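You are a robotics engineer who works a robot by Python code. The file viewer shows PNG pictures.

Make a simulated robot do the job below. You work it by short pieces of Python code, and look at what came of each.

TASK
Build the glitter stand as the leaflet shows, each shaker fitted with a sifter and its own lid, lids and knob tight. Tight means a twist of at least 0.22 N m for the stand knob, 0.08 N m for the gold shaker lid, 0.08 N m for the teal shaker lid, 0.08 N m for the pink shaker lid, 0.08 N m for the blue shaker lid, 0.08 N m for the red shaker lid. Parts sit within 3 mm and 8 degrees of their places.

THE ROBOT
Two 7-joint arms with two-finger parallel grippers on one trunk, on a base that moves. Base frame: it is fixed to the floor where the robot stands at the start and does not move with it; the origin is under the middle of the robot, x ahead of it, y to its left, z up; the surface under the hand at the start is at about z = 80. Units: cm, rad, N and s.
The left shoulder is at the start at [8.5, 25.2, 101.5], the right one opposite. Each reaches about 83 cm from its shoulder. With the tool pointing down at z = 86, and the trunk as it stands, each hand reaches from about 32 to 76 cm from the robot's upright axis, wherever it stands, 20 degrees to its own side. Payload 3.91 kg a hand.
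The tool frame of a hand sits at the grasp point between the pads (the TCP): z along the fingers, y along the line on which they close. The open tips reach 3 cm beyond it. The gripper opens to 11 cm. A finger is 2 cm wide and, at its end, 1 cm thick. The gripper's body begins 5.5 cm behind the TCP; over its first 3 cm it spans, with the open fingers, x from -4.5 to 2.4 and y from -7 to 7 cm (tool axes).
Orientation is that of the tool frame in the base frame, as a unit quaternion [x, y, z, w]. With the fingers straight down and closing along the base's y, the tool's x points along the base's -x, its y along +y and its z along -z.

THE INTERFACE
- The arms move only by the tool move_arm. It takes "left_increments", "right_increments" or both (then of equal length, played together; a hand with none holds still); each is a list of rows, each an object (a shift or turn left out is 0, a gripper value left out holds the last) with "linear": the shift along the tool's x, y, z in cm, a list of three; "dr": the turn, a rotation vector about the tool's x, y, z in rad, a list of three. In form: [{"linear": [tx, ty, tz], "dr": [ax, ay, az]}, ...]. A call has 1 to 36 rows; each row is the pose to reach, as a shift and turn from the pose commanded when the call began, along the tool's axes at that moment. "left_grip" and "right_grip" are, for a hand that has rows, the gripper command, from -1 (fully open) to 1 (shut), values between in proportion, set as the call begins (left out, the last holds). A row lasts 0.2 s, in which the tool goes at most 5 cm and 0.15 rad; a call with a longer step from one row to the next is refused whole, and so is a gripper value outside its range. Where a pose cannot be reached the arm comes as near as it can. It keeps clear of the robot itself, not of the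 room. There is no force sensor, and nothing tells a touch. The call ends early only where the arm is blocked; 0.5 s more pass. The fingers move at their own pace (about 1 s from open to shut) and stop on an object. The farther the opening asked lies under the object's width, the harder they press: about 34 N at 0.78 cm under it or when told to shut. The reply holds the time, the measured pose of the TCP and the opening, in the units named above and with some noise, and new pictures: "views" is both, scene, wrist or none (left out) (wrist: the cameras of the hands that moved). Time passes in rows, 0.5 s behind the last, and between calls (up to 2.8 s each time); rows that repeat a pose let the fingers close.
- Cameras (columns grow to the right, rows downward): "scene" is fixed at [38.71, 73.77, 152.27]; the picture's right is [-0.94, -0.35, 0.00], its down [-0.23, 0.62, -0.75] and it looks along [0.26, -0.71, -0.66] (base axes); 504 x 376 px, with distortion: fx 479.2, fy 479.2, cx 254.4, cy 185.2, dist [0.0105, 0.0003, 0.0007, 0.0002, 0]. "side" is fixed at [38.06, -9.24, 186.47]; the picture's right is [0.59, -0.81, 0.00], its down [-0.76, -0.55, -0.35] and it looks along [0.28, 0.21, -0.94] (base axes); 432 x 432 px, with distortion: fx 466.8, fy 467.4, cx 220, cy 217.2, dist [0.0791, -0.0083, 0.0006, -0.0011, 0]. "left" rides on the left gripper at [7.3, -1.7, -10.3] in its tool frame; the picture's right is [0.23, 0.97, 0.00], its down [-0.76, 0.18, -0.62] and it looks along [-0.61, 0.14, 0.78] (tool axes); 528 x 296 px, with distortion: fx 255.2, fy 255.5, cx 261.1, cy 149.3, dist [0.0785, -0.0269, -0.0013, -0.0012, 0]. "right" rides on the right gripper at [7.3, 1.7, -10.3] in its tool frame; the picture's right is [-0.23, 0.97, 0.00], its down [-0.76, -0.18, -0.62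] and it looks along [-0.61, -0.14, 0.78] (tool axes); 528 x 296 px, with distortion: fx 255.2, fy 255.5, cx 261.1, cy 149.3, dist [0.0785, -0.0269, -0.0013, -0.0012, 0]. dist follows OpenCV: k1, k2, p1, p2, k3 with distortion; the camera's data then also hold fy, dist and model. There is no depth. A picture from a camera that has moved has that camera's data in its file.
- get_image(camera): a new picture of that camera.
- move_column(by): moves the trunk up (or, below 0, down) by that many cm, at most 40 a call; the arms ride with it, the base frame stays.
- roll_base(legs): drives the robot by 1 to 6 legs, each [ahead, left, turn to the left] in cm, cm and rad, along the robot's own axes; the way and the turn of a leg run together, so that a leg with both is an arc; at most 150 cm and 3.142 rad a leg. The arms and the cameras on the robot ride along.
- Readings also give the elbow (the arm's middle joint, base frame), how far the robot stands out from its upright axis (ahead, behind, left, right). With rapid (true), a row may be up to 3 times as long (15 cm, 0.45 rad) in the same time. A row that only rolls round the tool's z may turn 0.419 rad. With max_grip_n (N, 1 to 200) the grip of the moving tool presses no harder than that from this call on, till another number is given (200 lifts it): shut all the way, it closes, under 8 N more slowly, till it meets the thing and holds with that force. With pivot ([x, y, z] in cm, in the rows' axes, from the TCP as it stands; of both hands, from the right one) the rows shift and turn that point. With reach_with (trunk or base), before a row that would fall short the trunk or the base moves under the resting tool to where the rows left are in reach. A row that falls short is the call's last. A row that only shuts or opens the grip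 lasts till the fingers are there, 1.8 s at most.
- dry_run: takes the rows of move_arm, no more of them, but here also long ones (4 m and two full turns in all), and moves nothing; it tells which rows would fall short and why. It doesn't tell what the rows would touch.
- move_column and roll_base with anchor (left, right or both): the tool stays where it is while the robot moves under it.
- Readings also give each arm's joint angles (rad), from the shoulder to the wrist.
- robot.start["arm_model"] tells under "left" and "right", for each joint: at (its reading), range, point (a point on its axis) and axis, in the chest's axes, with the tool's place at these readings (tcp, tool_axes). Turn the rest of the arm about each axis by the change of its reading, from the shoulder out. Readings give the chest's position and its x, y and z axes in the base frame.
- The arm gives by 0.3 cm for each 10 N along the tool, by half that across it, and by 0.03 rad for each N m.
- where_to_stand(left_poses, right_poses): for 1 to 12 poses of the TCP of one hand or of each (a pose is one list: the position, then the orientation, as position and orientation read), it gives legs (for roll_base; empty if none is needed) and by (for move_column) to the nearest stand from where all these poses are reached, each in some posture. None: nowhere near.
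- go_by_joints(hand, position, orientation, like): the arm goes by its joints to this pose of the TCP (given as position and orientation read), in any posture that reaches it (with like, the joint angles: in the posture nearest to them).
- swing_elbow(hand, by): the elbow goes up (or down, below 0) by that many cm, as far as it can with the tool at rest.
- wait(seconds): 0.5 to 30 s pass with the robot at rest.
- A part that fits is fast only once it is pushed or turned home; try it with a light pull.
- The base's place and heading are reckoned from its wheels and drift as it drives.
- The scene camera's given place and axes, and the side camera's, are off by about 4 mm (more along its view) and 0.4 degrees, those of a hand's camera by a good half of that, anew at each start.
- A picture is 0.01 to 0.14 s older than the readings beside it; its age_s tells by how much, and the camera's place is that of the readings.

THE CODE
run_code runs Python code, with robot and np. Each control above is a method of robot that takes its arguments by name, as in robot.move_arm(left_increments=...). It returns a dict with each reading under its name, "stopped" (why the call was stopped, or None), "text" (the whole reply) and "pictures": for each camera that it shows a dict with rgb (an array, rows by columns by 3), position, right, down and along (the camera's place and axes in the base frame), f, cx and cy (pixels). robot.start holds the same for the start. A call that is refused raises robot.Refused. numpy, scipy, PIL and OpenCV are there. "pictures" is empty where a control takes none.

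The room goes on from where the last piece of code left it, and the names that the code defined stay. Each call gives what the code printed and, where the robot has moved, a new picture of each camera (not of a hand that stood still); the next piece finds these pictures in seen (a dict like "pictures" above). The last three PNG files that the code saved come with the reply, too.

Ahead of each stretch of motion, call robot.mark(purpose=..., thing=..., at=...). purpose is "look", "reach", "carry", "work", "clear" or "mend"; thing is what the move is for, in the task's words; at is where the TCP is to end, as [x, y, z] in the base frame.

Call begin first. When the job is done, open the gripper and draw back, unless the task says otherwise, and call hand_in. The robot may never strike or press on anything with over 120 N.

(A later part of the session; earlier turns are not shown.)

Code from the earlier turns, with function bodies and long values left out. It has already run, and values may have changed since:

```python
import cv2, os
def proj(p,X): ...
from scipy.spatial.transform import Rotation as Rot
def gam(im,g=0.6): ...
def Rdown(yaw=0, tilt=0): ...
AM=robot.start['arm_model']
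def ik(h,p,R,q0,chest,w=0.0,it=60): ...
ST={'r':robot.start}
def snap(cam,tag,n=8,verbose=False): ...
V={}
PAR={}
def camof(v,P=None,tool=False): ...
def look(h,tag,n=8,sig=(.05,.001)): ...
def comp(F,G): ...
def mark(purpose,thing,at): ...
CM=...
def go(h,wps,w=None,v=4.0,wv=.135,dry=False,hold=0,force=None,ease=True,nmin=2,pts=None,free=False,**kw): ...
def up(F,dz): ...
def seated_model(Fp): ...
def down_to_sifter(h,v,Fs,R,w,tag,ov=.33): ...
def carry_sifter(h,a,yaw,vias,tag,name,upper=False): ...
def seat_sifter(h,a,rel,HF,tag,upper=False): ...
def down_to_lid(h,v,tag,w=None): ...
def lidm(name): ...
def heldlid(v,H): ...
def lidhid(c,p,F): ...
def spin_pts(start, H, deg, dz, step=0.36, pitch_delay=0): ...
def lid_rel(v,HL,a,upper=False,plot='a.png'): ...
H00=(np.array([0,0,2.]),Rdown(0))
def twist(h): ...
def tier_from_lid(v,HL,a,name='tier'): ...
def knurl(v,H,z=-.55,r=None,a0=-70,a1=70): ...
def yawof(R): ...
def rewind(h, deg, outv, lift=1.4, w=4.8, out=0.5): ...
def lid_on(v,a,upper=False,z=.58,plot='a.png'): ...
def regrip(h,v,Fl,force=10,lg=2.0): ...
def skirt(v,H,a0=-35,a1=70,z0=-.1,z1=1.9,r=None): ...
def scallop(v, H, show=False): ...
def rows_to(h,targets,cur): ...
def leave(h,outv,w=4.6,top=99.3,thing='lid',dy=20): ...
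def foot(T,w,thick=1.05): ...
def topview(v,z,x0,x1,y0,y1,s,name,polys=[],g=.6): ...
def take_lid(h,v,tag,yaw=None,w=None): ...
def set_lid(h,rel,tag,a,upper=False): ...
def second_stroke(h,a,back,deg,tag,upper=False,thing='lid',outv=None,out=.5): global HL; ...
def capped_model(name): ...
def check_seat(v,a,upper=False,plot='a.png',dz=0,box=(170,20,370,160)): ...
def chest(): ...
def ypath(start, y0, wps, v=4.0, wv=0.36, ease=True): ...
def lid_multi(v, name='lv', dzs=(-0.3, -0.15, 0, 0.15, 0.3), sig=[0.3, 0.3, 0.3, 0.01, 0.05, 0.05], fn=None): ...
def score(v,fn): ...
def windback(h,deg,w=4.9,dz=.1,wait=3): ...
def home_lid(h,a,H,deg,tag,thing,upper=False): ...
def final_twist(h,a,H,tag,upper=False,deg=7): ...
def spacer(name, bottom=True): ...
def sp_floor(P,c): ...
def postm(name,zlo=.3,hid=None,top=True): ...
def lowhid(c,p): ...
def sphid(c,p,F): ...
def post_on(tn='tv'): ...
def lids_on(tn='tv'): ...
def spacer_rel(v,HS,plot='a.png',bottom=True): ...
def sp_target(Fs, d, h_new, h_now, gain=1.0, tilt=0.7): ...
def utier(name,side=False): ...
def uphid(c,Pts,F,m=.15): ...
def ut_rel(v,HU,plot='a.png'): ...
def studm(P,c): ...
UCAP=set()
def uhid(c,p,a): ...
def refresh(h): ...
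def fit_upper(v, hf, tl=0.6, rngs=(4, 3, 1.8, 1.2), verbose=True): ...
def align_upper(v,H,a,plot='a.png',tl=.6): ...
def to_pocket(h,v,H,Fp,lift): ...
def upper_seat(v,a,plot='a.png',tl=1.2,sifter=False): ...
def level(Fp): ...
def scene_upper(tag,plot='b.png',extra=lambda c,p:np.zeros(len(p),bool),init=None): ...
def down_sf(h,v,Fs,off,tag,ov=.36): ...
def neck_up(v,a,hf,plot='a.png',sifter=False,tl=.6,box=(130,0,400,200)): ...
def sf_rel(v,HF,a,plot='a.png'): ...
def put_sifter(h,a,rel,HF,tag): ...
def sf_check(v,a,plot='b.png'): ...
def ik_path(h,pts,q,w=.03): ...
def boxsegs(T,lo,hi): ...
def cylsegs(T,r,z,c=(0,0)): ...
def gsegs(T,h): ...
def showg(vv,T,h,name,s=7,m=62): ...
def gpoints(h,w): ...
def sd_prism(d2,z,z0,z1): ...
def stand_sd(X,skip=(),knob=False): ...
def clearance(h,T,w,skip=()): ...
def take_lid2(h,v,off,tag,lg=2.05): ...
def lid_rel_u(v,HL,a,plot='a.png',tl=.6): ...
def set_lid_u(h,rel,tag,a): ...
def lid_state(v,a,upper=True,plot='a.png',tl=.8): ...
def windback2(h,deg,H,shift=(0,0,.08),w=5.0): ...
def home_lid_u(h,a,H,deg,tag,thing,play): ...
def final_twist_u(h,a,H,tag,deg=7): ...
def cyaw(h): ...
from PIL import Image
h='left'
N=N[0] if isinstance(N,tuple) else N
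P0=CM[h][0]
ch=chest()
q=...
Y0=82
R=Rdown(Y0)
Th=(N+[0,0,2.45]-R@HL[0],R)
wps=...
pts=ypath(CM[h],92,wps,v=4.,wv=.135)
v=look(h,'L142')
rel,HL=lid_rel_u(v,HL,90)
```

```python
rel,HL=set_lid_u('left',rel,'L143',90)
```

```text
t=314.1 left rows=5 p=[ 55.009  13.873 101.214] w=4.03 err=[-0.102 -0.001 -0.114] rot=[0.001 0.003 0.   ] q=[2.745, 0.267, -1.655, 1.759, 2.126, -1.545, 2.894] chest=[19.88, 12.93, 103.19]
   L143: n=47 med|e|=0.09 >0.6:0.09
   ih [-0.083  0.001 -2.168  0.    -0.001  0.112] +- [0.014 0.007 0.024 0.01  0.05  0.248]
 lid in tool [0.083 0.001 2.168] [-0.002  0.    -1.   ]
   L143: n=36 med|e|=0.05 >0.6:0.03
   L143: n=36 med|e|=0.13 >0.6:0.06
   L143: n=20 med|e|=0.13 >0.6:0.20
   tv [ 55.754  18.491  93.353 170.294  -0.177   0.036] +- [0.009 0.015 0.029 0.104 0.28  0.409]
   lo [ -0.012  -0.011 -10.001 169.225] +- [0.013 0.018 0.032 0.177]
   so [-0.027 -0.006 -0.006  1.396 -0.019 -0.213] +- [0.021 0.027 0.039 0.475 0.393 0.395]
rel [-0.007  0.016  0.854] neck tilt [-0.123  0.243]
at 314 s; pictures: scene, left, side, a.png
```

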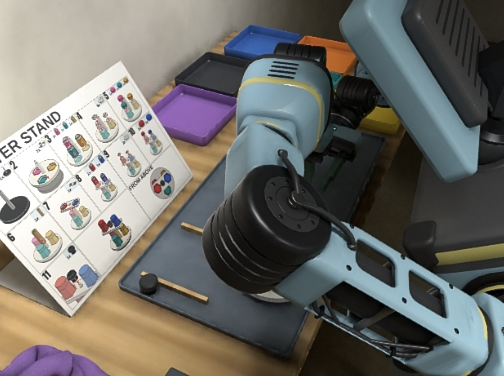

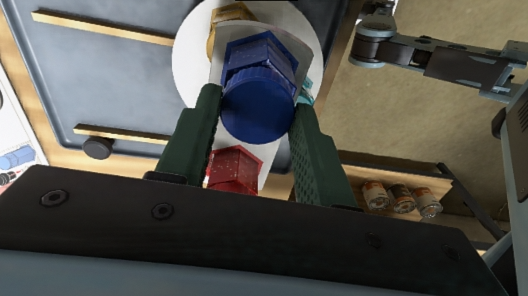

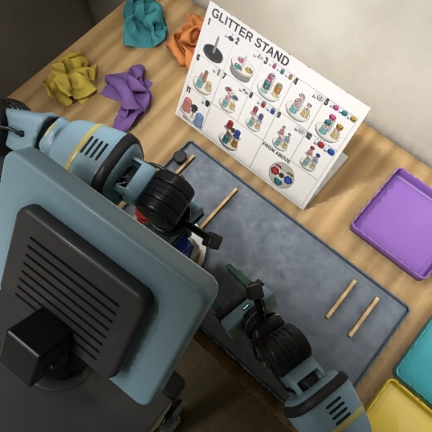

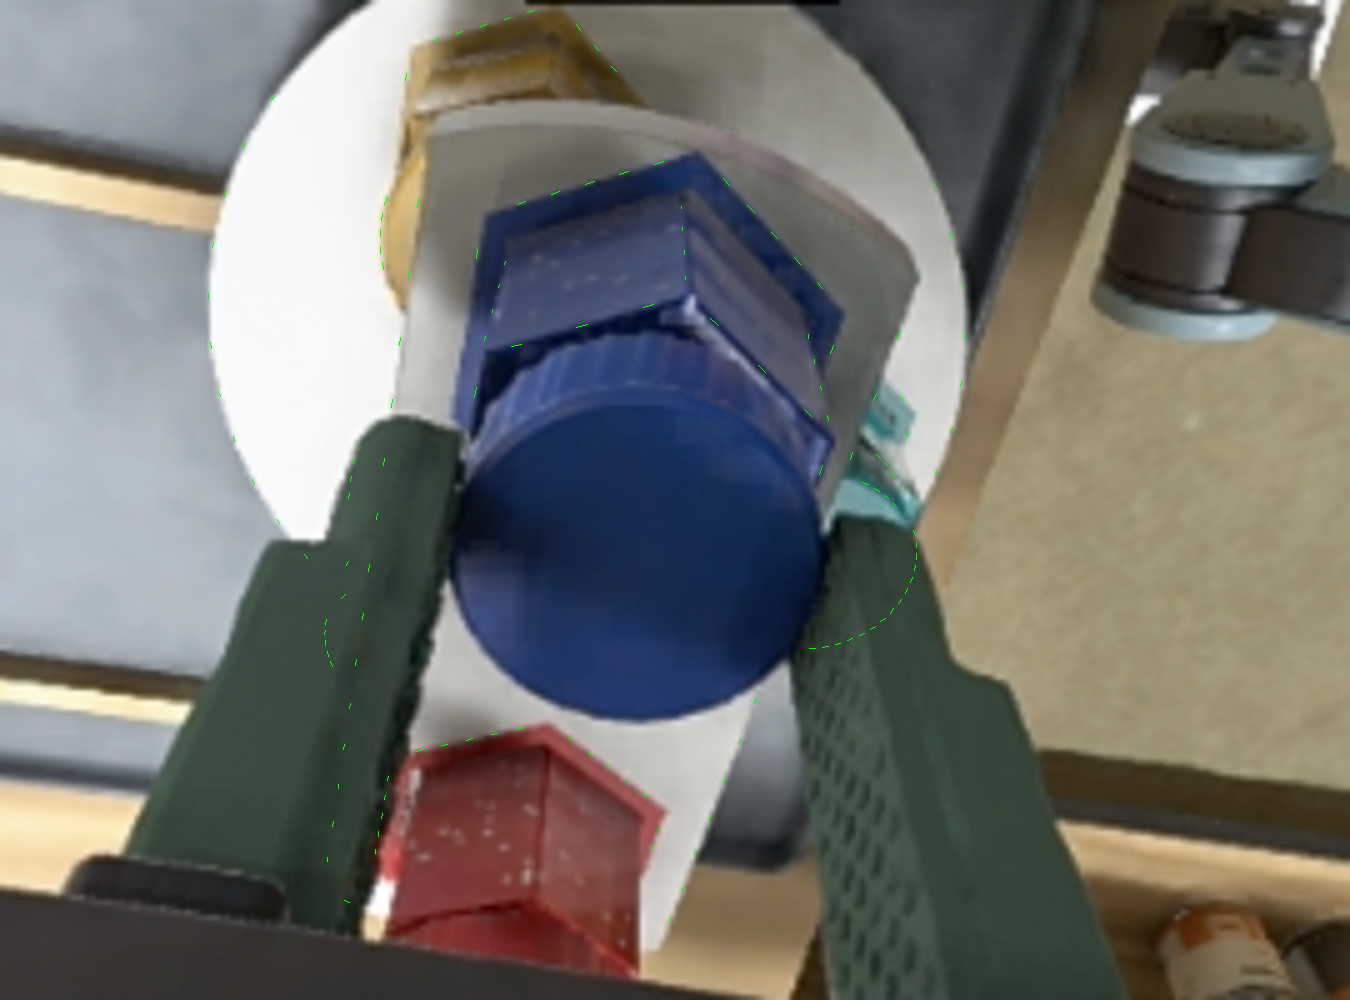

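```python
Hc=(np.array([HL[0][0],0,HL[0][2]]),H00[1]); st=up(CM[h],-.08)
pts=[st]+spin_pts(st,Hc,331,-.2,step=.36)
t=go(h,None,pts=pts,dry=True)
if 'every row is in reach' in t:
    mark('work','blue shaker lid',pts[-1][0])
    go(h,None,pts=pts,rapid=True); print('twist',twist(h))
    v=look(h,'L144'); Fl,H=lid_state(v,90)
```

```text
19 rows: every row is in reach
t=318.2 left rows=19 p=[ 55.063  13.979 100.976] w=4.03 err=[-0.006  0.11  -0.072] rot=[ 0.002 -0.     0.001] q=[2.449, 0.243, -1.314, 1.766, 1.901, -1.826, -2.744] chest=[19.82, 13.08, 103.01]
twist 0.0005619467885748623
   L144: n=16 med|e|=0.04 >0.6:0.00
   L144: n=56 med|e|=0.17 >0.6:0.12
   L144: n=57 med|e|=0.15 >0.6:0.02
   tv [ 55.911  18.666  93.388 170.283   0.084  -0.164] +- [0.02  0.017 0.044 0.263 0.549 0.514]
   lo [ -0.008   0.024 -10.014 169.053] +- [0.022 0.02  0.036 0.114]
   so [-0.007  0.032  0.006 -2.408 -0.135 -0.136] +- [0.025 0.03  0.036 0.504 0.529 0.524]
   lz [0.644] +- [0.04]
  lid in tool [0.105 0.003 2.117]
at 318 s; pictures: scene, left, side, a.png
```

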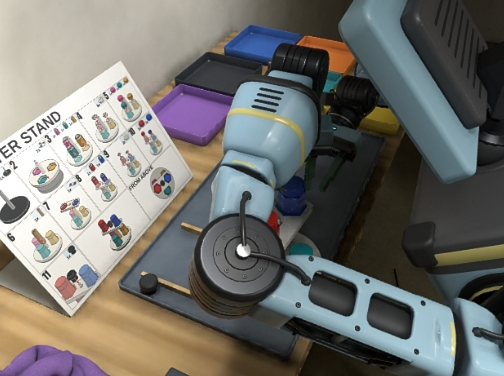

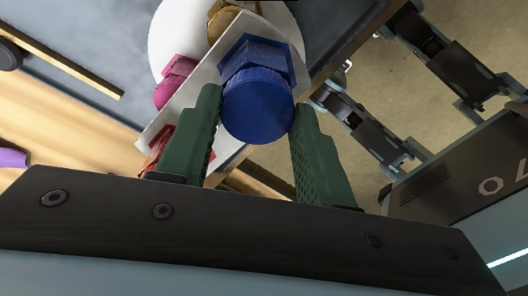

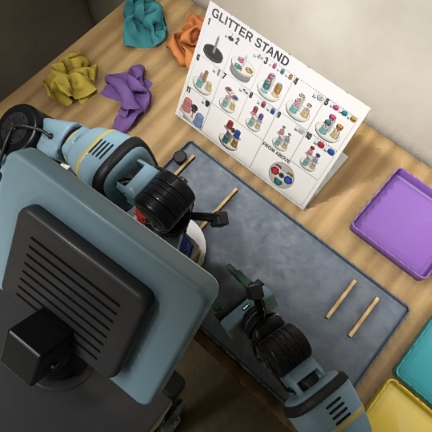

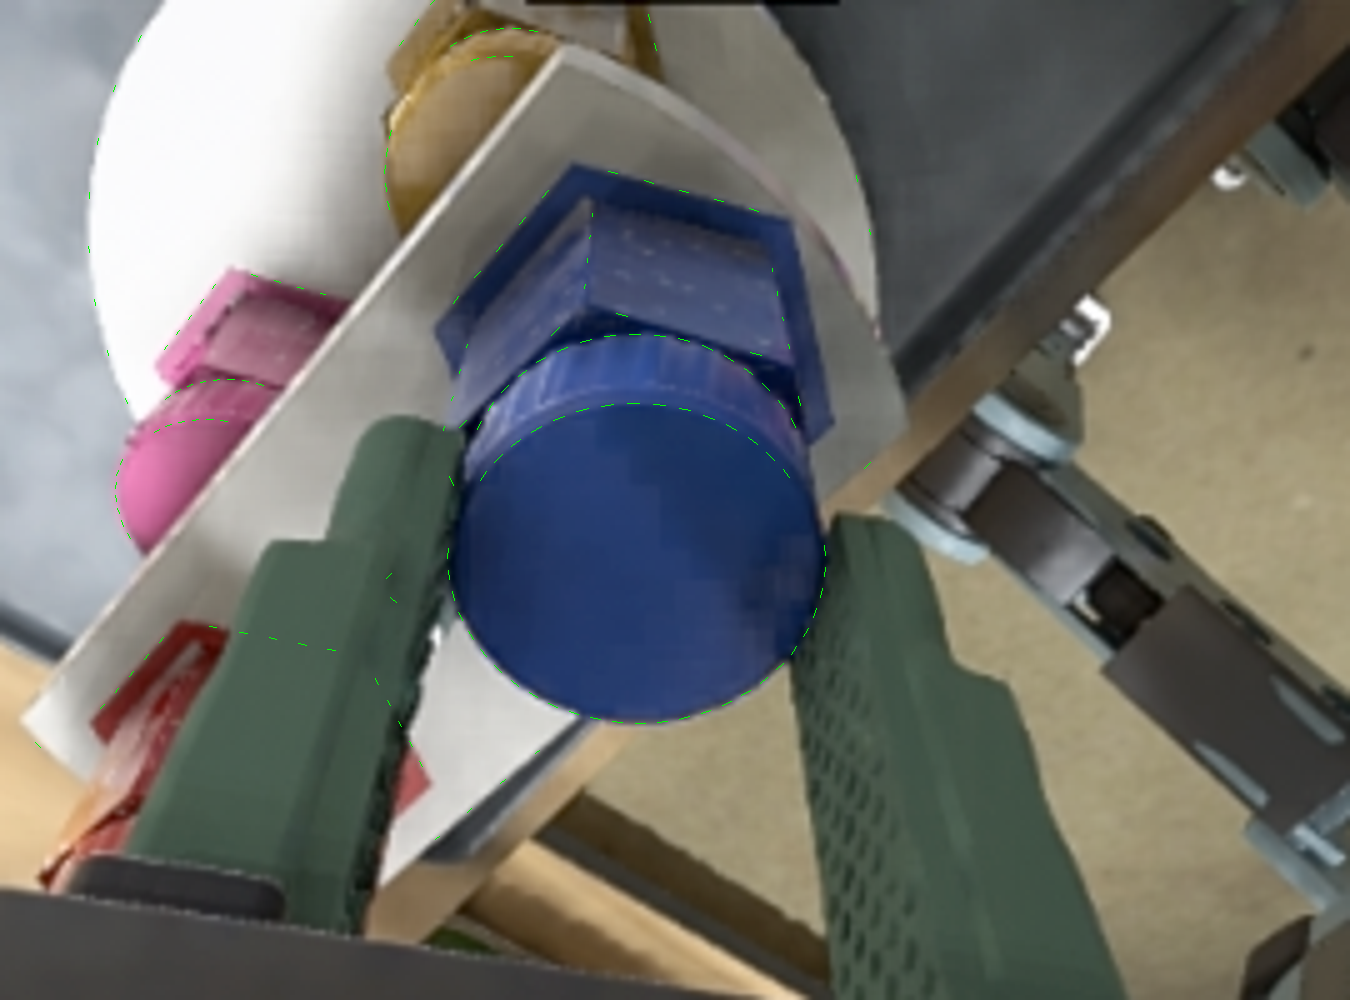

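```python
PAR['utier'][3]=170.3
windback2('left',92,(np.array([.07,0,2.12]),H[1]),shift=(0,0,.04))
v=look(h,'L145'); Fl,H=lid_state(v,90)
```

```text
t=320.6 left rows=9 p=[ 55.013  13.89  101.105] w=5.08 err=[-0.081  0.085  0.017] rot=[0.001 0.001 0.003] q=[2.597, 0.265, -1.497, 1.765, 2.009, -1.667, -1.199] chest=[19.7, 12.94, 103.24]
   L145: n=29 med|e|=0.09 >0.6:0.00
   L145: n=21 med|e|=0.15 >0.6:0.10
   L145: n=76 med|e|=0.12 >0.6:0.05
   tv [ 55.834  18.658  93.5   170.065   0.396  -0.064] +- [0.018 0.009 0.043 0.232 0.505 0.482]
   lo [ -0.024   0.018 -10.006 169.013] +- [0.02  0.022 0.033 0.373]
   so [-0.01   0.014  0.004 -1.468  0.167  0.178] +- [0.024 0.027 0.035 0.53  0.537 0.47 ]
   lz [0.638] +- [0.039]
  lid in tool [-0.011 -0.019  2.168]
at 321 s; pictures: scene, left, side, a.png
```

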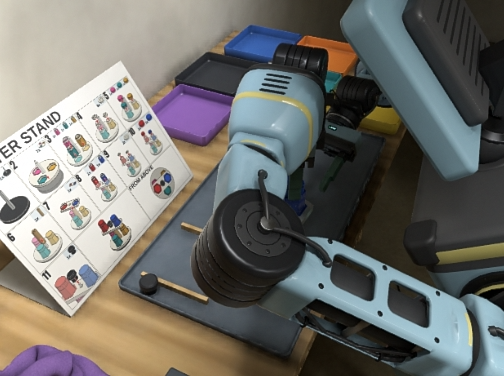

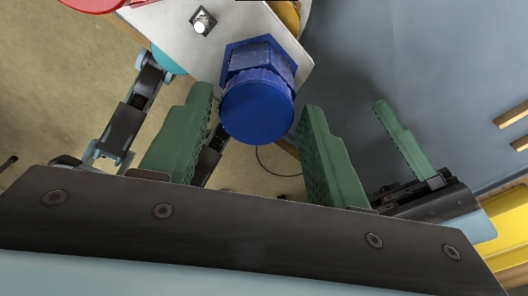

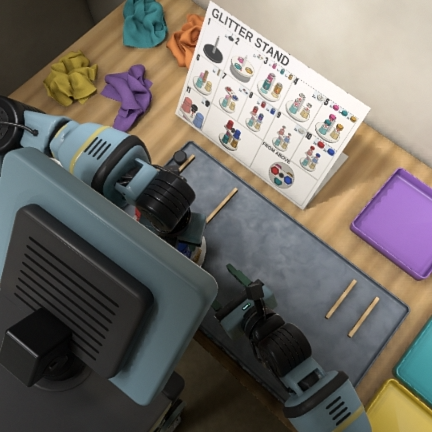

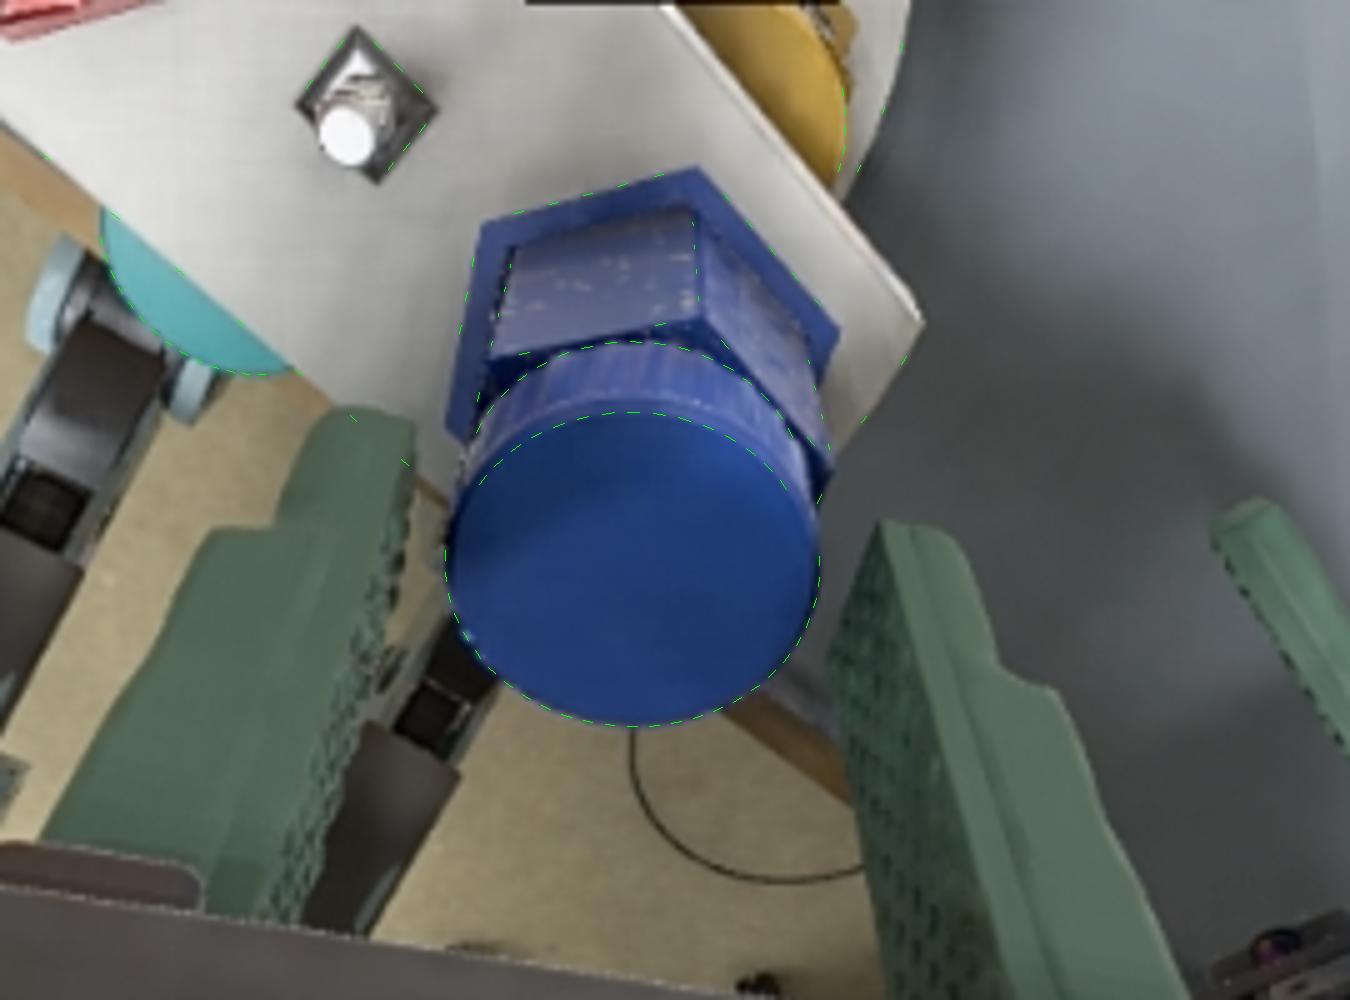

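```python
v,H=home_lid_u('left',90,H,66,'L146','blue shaker lid',play=1.2)
```

```text
t=321.8 left rows=1 p=[ 55.033  13.779 101.022] w=4.13 err=[-0.055 -0.039 -0.066] rot=[0.001 0.002 0.004] q=[2.597, 0.267, -1.497, 1.765, 2.009, -1.667, -1.199] chest=[19.71, 12.94, 103.23]
t=323.4 left rows=6 p=[ 54.93   13.852 101.028] w=4.15 err=[-0.057  0.029  0.   ] rot=[0.001 0.001 0.001] q=[2.484, 0.25, -1.36, 1.766, 1.929, -1.784, -2.304] chest=[19.83, 13.05, 103.05]
   L146b: n=24 med|e|=0.06 >0.6:0.00
   L146b: n=46 med|e|=0.25 >0.6:0.35
   L146b: n=61 med|e|=0.15 >0.6:0.05
   tv [ 55.787  18.63   93.378 168.883  -0.104  -0.028] +- [0.011 0.012 0.031 0.116 0.353 0.557]
   lo [ -0.001   0.007 -10.006 168.993] +- [0.017 0.019 0.034 0.225]
   so [ 0.004  0.014 -0.007 -2.846  0.001  0.017] +- [0.031 0.024 0.036 0.454 0.381 0.574]
   lz [0.626] +- [0.038]
  lid in tool [-0.103  0.001  2.193]
knurl phase (9.5, 9.8) (6.9, 5.1) twist 0.003842065783610137 0.000918310860036428
at 323 s; pictures: scene, left, side, a.png
```

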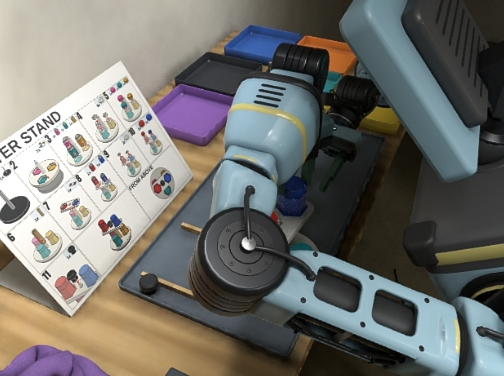

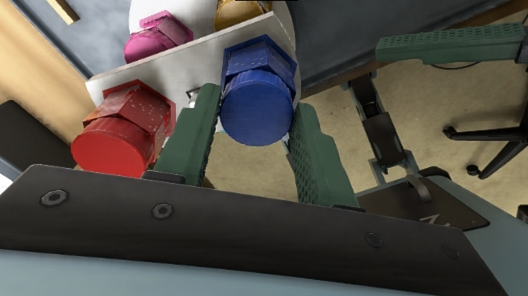

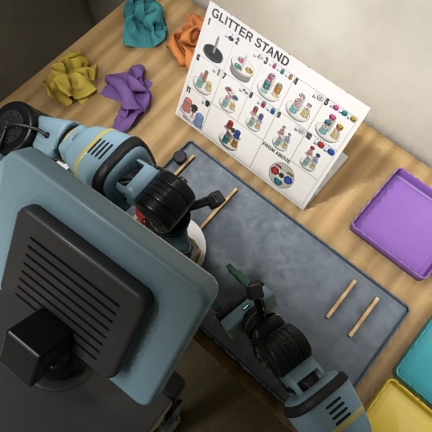

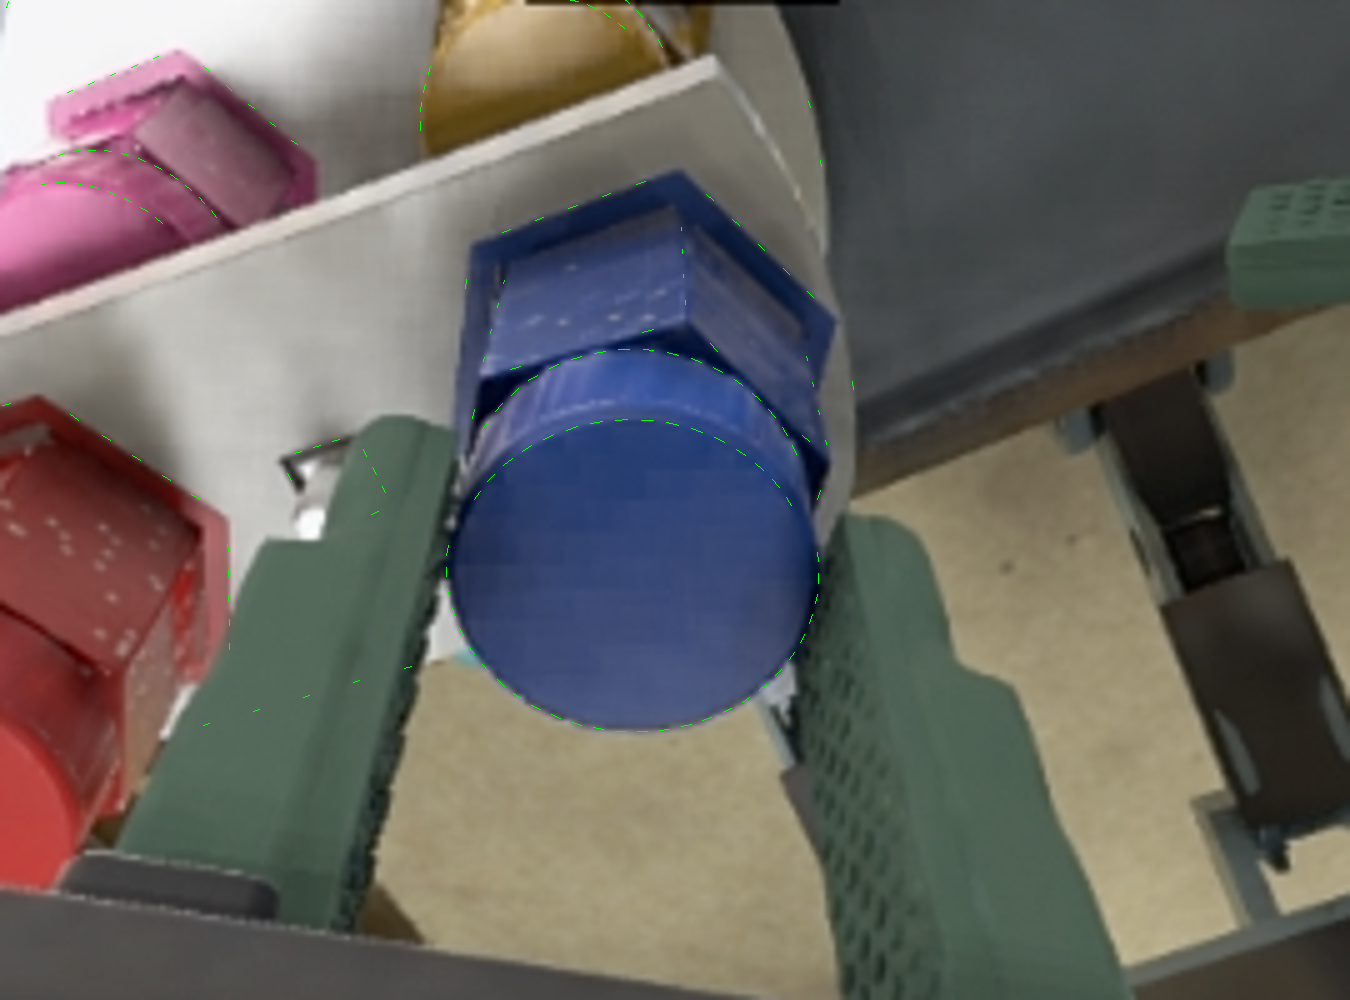

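```python
v,H=final_twist_u('left',90,H,'L147',deg=9)
```

```text
t=324.7 left rows=5 p=[ 54.941  13.851 101.014] w=4.07 err=[-0.035  0.039 -0.014] rot=[ 0.001 -0.     0.005] q=[2.464, 0.244, -1.339, 1.765, 1.913, -1.803, -2.449] chest=[19.83, 13.05, 103.05]
   L147: n=21 med|e|=0.07 >0.6:0.00
   L147: n=49 med|e|=0.18 >0.6:0.14
   L147: n=59 med|e|=0.10 >0.6:0.02
   tv [ 55.818  18.652  93.393 168.698  -0.405  -0.123] +- [0.011 0.015 0.034 0.125 0.368 0.577]
   lo [ -0.008   0.018 -10.002 168.657] +- [0.016 0.019 0.033 0.201]
   so [-0.025  0.021 -0.012 -2.943 -0.168  0.237] +- [0.029 0.026 0.036 0.419 0.377 0.592]
   lz [0.605] +- [0.038]
  lid in tool [-0.128  0.004  2.167]
knurl phase (13.6, 8.9) twist 0.000918310860036428 0.005228128739757718
at 325 s; pictures: scene, left, side, b.png
```

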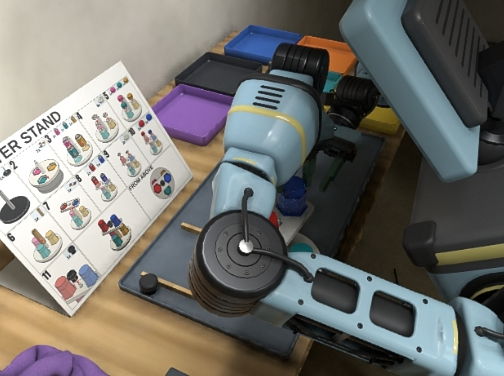

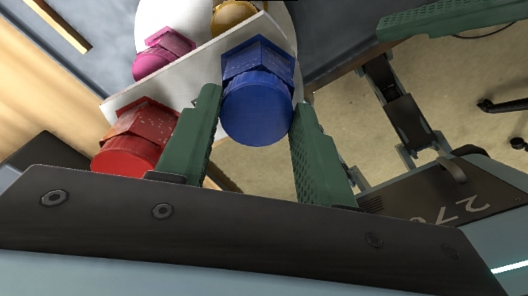

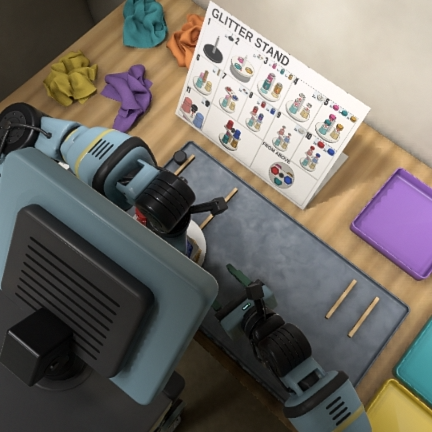

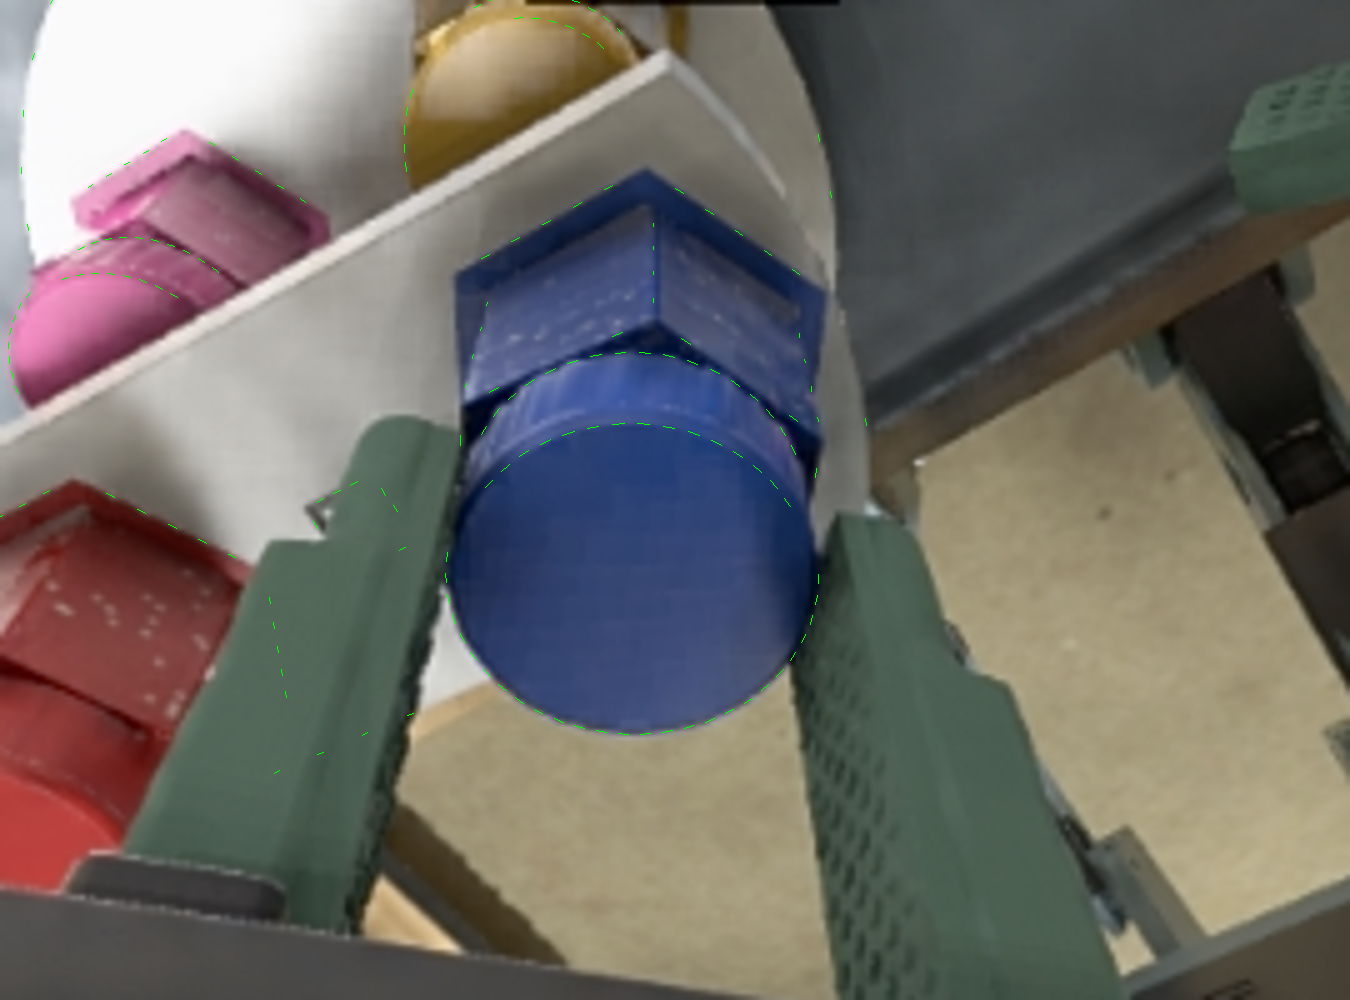

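```python
for i in range(5):
    refresh('left'); print(twist('left'))
```

```text
left [ 54.941  13.851 101.014] [ 54.976  13.812 101.028]
0.005228128739757718
left [ 54.941  13.851 101.014] [ 54.976  13.812 101.028]
0.005228128739757718
left [ 54.941  13.851 101.014] [ 54.976  13.812 101.028]
0.005228128739757718
left [ 54.941  13.851 101.014] [ 54.976  13.812 101.028]
0.005228128739757718
left [ 54.941  13.851 101.014] [ 54.976  13.812 101.028]
0.005228128739757718
at 325 s; pictures: none, as the robot has not moved
```

```python
st=CM[h]; Hc=(np.array([H[0][0],0,H[0][2]]),H00[1]); t0=twist(h)
go(h,None,pts=spin_pts(st,Hc,6,0,step=.1),rapid=True)
v=look(h,'L148'); Fl,H=lid_state(v,90,plot='b.png'); print('knurl phase',scallop(v,H[0]),'twist',t0,twist(h))
```

```text
t=325.9 left rows=3 p=[ 54.885  13.894 101.099] w=4.03 err=[-0.08   0.09   0.071] rot=[-0.002  0.002  0.01 ] q=[2.45, 0.244, -1.321, 1.768, 1.906, -1.815, -2.543] chest=[19.83, 13.06, 103.05]
   L148: n=21 med|e|=0.08 >0.6:0.00
   L148: n=51 med|e|=0.24 >0.6:0.25
   L148: n=63 med|e|=0.11 >0.6:0.02
   tv [ 55.796  18.645  93.432 168.499  -0.3    -0.124] +- [0.011 0.015 0.033 0.128 0.37  0.474]
   lo [ -0.003   0.014 -10.005 168.774] +- [0.014 0.019 0.033 0.157]
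   so [-0.016  0.023 -0.003 -2.874  0.176  0.09 ] +- [0.028 0.027 0.036 0.462 0.37  0.509]
   lz [0.623] +- [0.039]
  lid in tool [-0.093 -0.003  2.196]
knurl phase (9.6, 6.4) twist 0.005228128739757718 0.01016984818178522
at 326 s; pictures: scene, left, side, b.png
```

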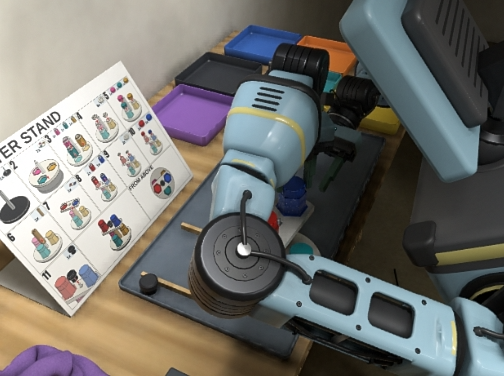

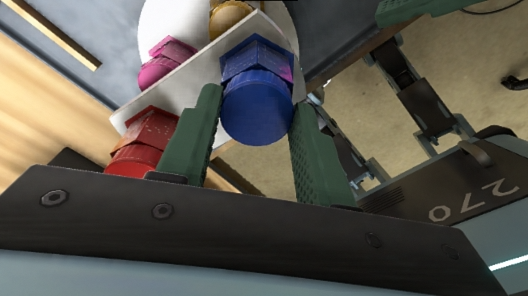

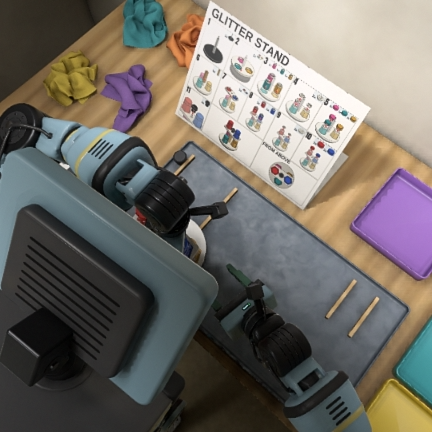

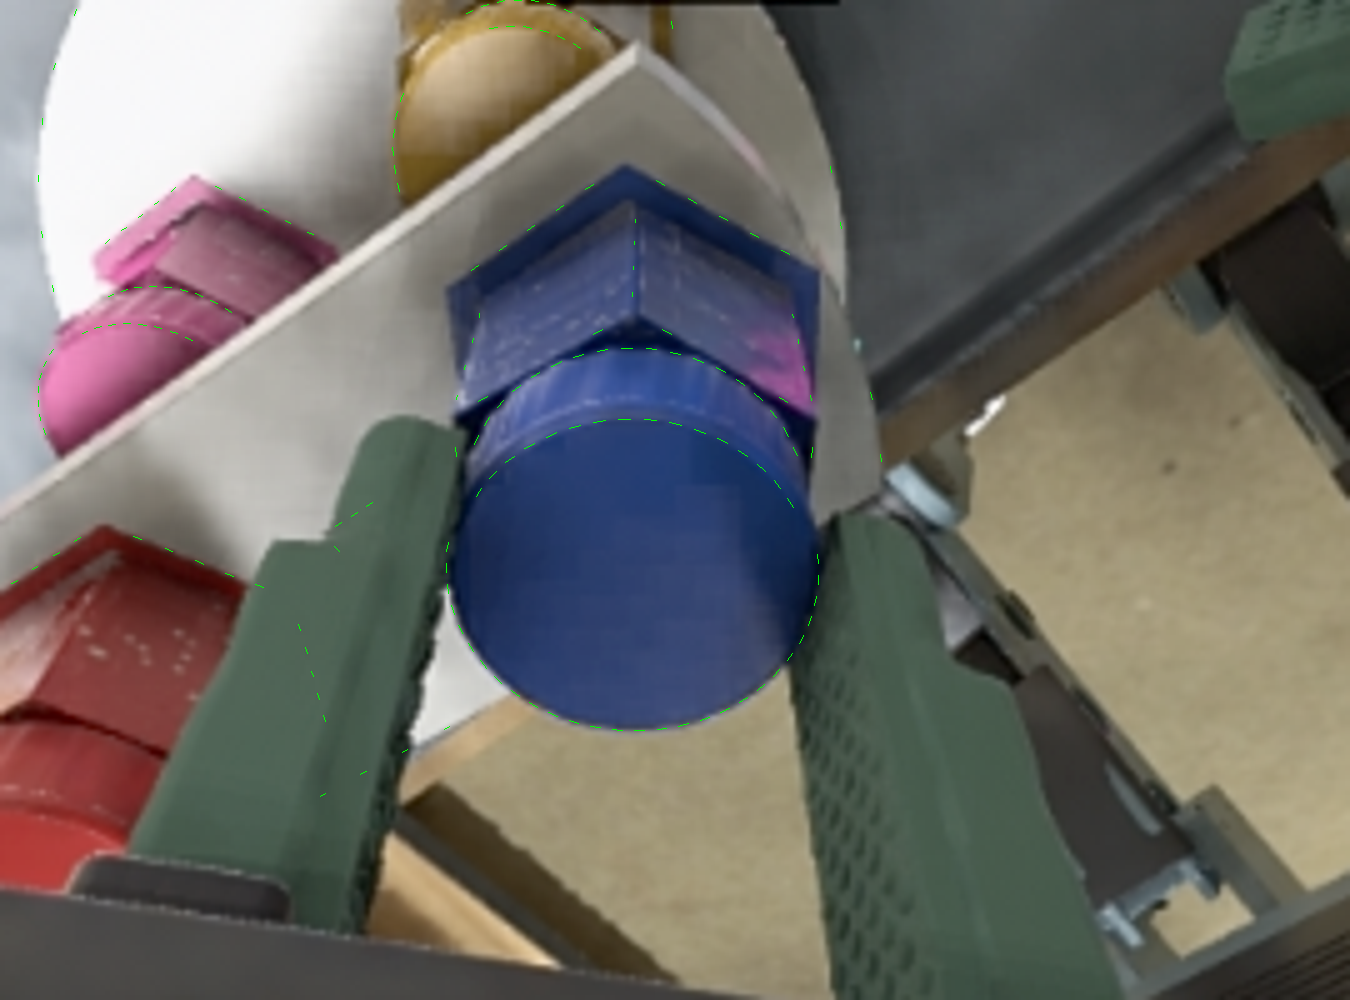

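```python
def arc_pts(start,C,Cs,deg_arc,deg_own,n):
    out=[]
    for u in np.arange(1,n+1)/n:
        Ra=Rot.from_euler('z',deg_arc*u,degrees=True).as_matrix(); Ro=Rot.from_euler('z',deg_own*u,degrees=True).as_matrix()
        p=Cs+Ro@(start[0]-Cs); p=C+Ra@(p-C); out.append((p,Ra@Ro@start[1]))
    return out
st=CM[h]; Cs=comp(st,H)[0]; C=Cs+(PAR['tv'][:3]-Fl[0])*[1,1,0]
pts=arc_pts(st,C,Cs,4.2,3.2,3); print(pts[-1][0]-st[0])
mark('work','upper tier',pts[-1][0])
go(h,None,pts=pts)
PAR['utier'][3]=172.5
v=look(h,'L149'); Fl,H=lid_state(v,90,plot='b.png'); print('twist',twist(h))
```

```text
[ 0.355 -0.051  0.   ]
t=326.9 left rows=3 p=[ 55.403  13.731 101.103] w=4.03 err=[ 0.084 -0.022  0.075] rot=[0.    0.002 0.   ] q=[2.466, 0.246, -1.346, 1.754, 1.913, -1.799, -2.443] chest=[19.82, 13.06, 103.1]
   L149: n=21 med|e|=0.07 >0.6:0.00
   L149: n=51 med|e|=0.23 >0.6:0.29
   L149: n=62 med|e|=0.13 >0.6:0.00
   tv [ 55.938  18.515  93.441 172.189  -0.326  -0.086] +- [0.011 0.013 0.033 0.125 0.335 0.586]
   lo [ -0.025   0.003 -10.005 169.134] +- [0.015 0.019 0.033 0.158]
   so [-0.044 -0.008 -0.006 -1.107  0.066 -0.168] +- [0.031 0.027 0.036 0.46  0.372 0.59 ]
   lz [0.619] +- [0.04]
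  lid in tool [-0.09  -0.001  2.193]
twist 0.000273202098168851
at 327 s; pictures: scene, left, side, b.png
```

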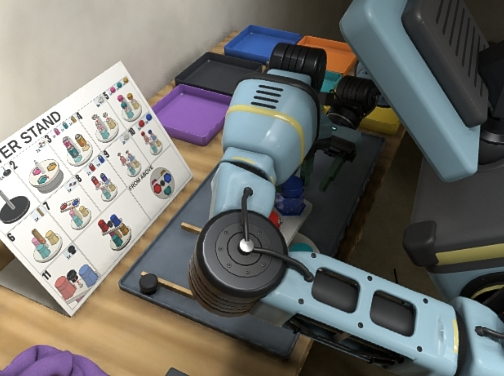

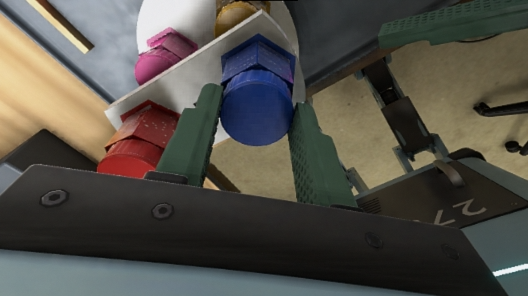

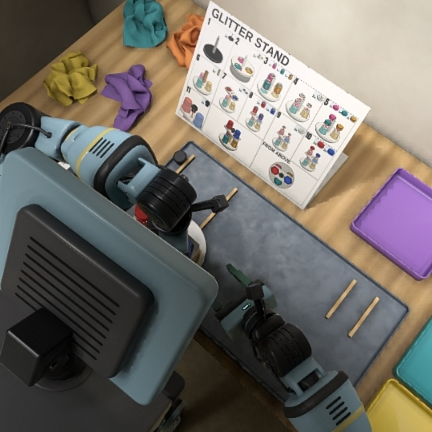

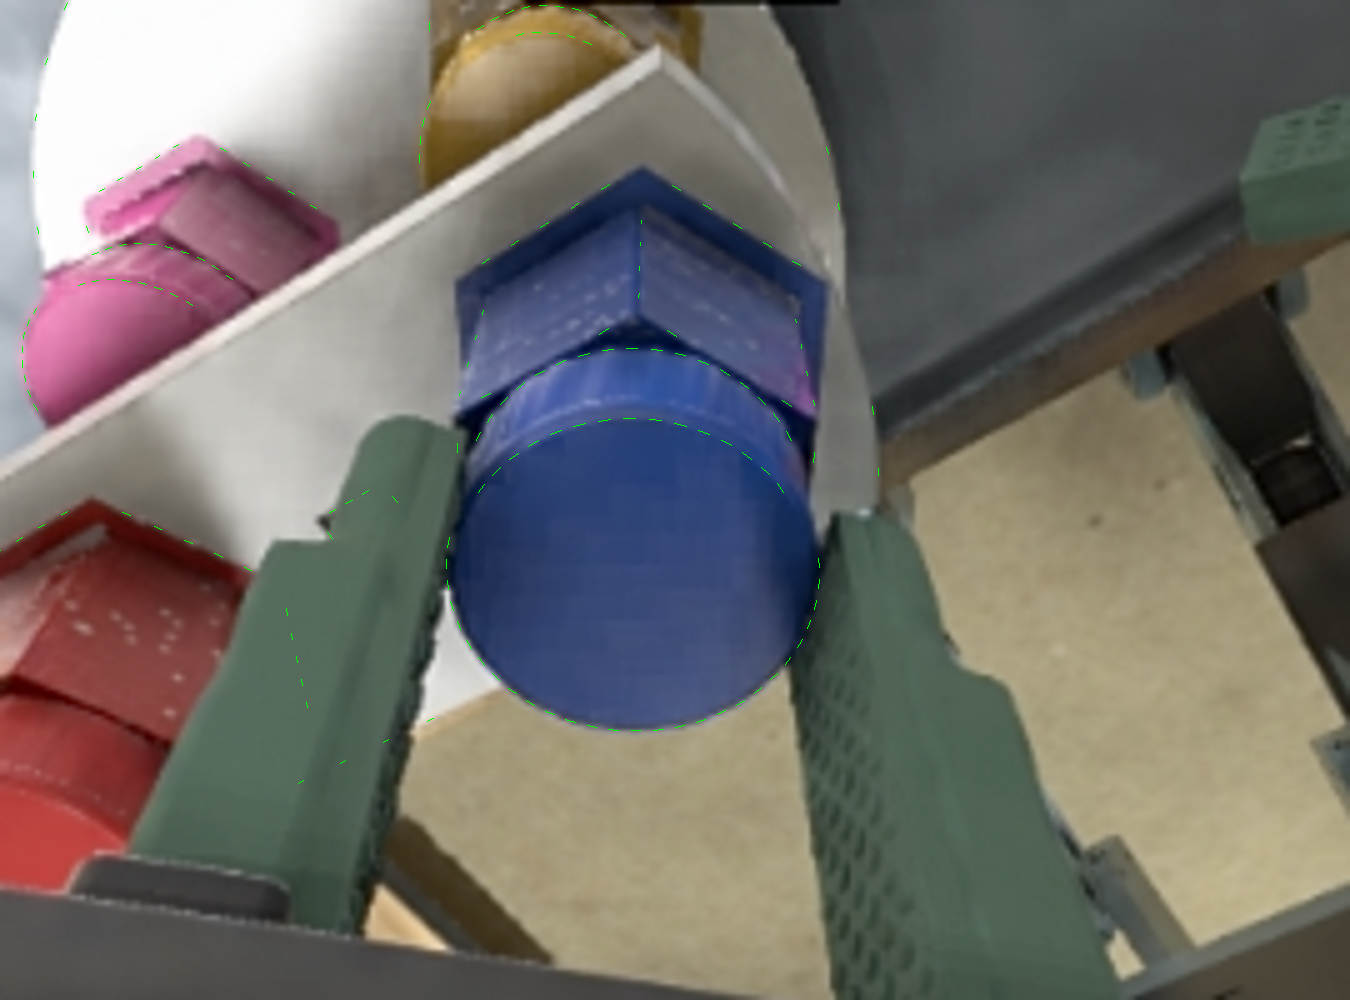

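```python
PAR['utier']=np.array([55.86,18.57,93.39,172.2,0,0]); UCAP.add('blue')
K0=np.array([75.7,30.85,82.3])
sc=snap('scene','S149',12); sd=snap('side','D149',12)
def kviews(tags,X,rad=4.0,size=330,g=.6):
    tiles=[]
    for t in tags:
        vv=V[t]; c=camof(vv); uv=proj(c,X[None])[0]; d=np.dot(X-c['position'],c['along'])
        r=rad*c['f']/d
        M=np.array([[size/(2*r),0,size/2-uv[0]*size/(2*r)],[0,size/(2*r),size/2-uv[1]*size/(2*r)]])
        im=cv2.warpAffine(gam(vv['rgb'],g),M,(size,size),flags=cv2.INTER_CUBIC); cv2.putText(im,t,(4,16),0,.6,(255,255,0),1); tiles.append(im)
    while len(tiles)%4: tiles.append(np.zeros_like(tiles[0]))
    return np.vstack([np.hstack(tiles[i:i+4]) for i in range(0,len(tiles),4)])
vis=[]
for t,vv in V.items():
    try:
        c=camof(vv); d=np.dot(K0-c['position'],c['along']); uv=proj(c,K0[None])[0]; Hh,Ww=vv['rgb'].shape[:2]
        if vv['cam'] in('left','right') and d>3 and 15<uv[0]<Ww-15 and 15<uv[1]<150: vis.append((round(d,1),t,np.round(c['position'],1)))
    except Exception as e: pass
vis.sort(key=lambda a:a[0]); print(*vis[:30],sep='\n')
Image.fromarray(kviews([a[1] for a in vis[:10]]+['S149','D149'],K0)).save('a.png')
```

```text
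(np.float64(12.3), 'R117', array([ 61.8,  18.3, 112.7]))
(np.float64(12.3), 'L123', array([66.5, 29.4, 94.4]))
(np.float64(12.3), 'L124', array([66.6, 29.5, 94.4]))
(np.float64(12.5), 'R119', array([ 61.8,  18.1, 113. ]))
(np.float64(14.5), 'L122', array([66.6, 29.3, 97.3]))
(np.float64(22.0), 'L88', array([ 62.6,  31.2, 100.1]))
(np.float64(22.1), 'L89', array([ 62.5,  31.2, 100. ]))
(np.float64(22.5), 'L24', array([ 71. ,  16.1, 101.1]))
(np.float64(24.5), 'L87', array([ 62.7,  31.3, 103.2]))
(np.float64(28.2), 'L101', array([ 60.8,  37.5, 108. ]))
(np.float64(28.8), 'R113', array([ 50.6,  19.6, 113.2]))
(np.float64(29.0), 'L100', array([ 56.5,  11.2, 105.5]))
(np.float64(29.2), 'R106', array([ 51.9,  28.9, 108.8]))
(np.float64(29.9), 'R105', array([ 52. ,  28.9, 109.7]))
(np.float64(30.1), 'L99', array([ 56.5,  11.3, 107. ]))
(np.float64(30.2), 'R104', array([ 51.9,  29.2, 109.9]))
(np.float64(30.5), 'L86', array([ 59.6,  40.9, 109. ]))
(np.float64(30.8), 'L132', array([ 56.8,  15.8, 111.2]))
(np.float64(31.4), 'L98', array([ 56.5,  11.1, 108.5]))
(np.float64(32.1), 'L131', array([ 56.7,  15.7, 112.7]))
(np.float64(32.9), 'R107', array([ 51.8,  28.9, 113.3]))
(np.float64(33.1), 'L126b', array([ 51.1,  28.3, 111.4]))
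(np.float64(33.5), 'L23', array([ 64.9,  19.9, 113. ]))
(np.float64(34.0), 'L125', array([ 51. ,  28.4, 112.4]))
(np.float64(34.6), 'L127', array([ 51.1,  28.3, 113.2]))
(np.float64(36.5), 'L143', array([ 55.5,   6.5, 111.2]))
(np.float64(37.6), 'L142', array([ 55.5,   6.6, 112.7]))
(np.float64(47.1), 'R1', array([ 46.1,  -1. , 125.4]))
at 327 s; pictures: a.png
```

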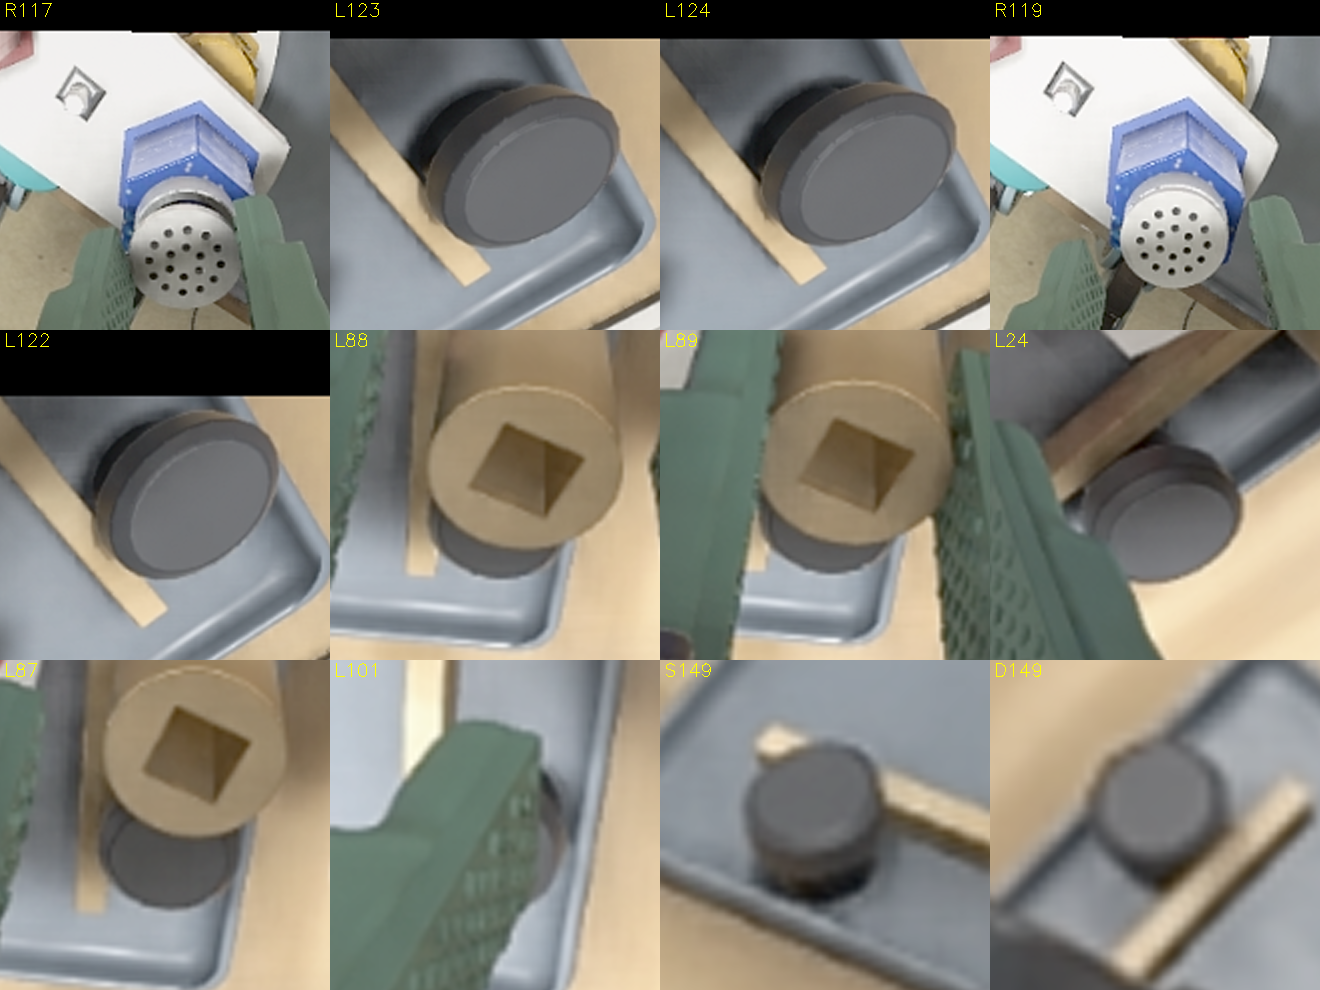

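```python
Image.fromarray(kviews(['L122','L123','L24','L138','L143','L144','L100','S149'],K0,rad=3.6,size=380,g=.45)).save('a.png')
print([ (t,np.round(V[t]['position'],1)) for t in ['L138','L143','L144','L137'] if t in V])
```

```text
[('L138', array([63.6, 23.5, 97.9])), ('L143', array([ 55.9,   6.4, 111.6])), ('L144', array([ 59.3,   7.8, 111.2])), ('L137', array([ 62.9,  19. , 113.2]))]
at 327 s; pictures: a.png
```

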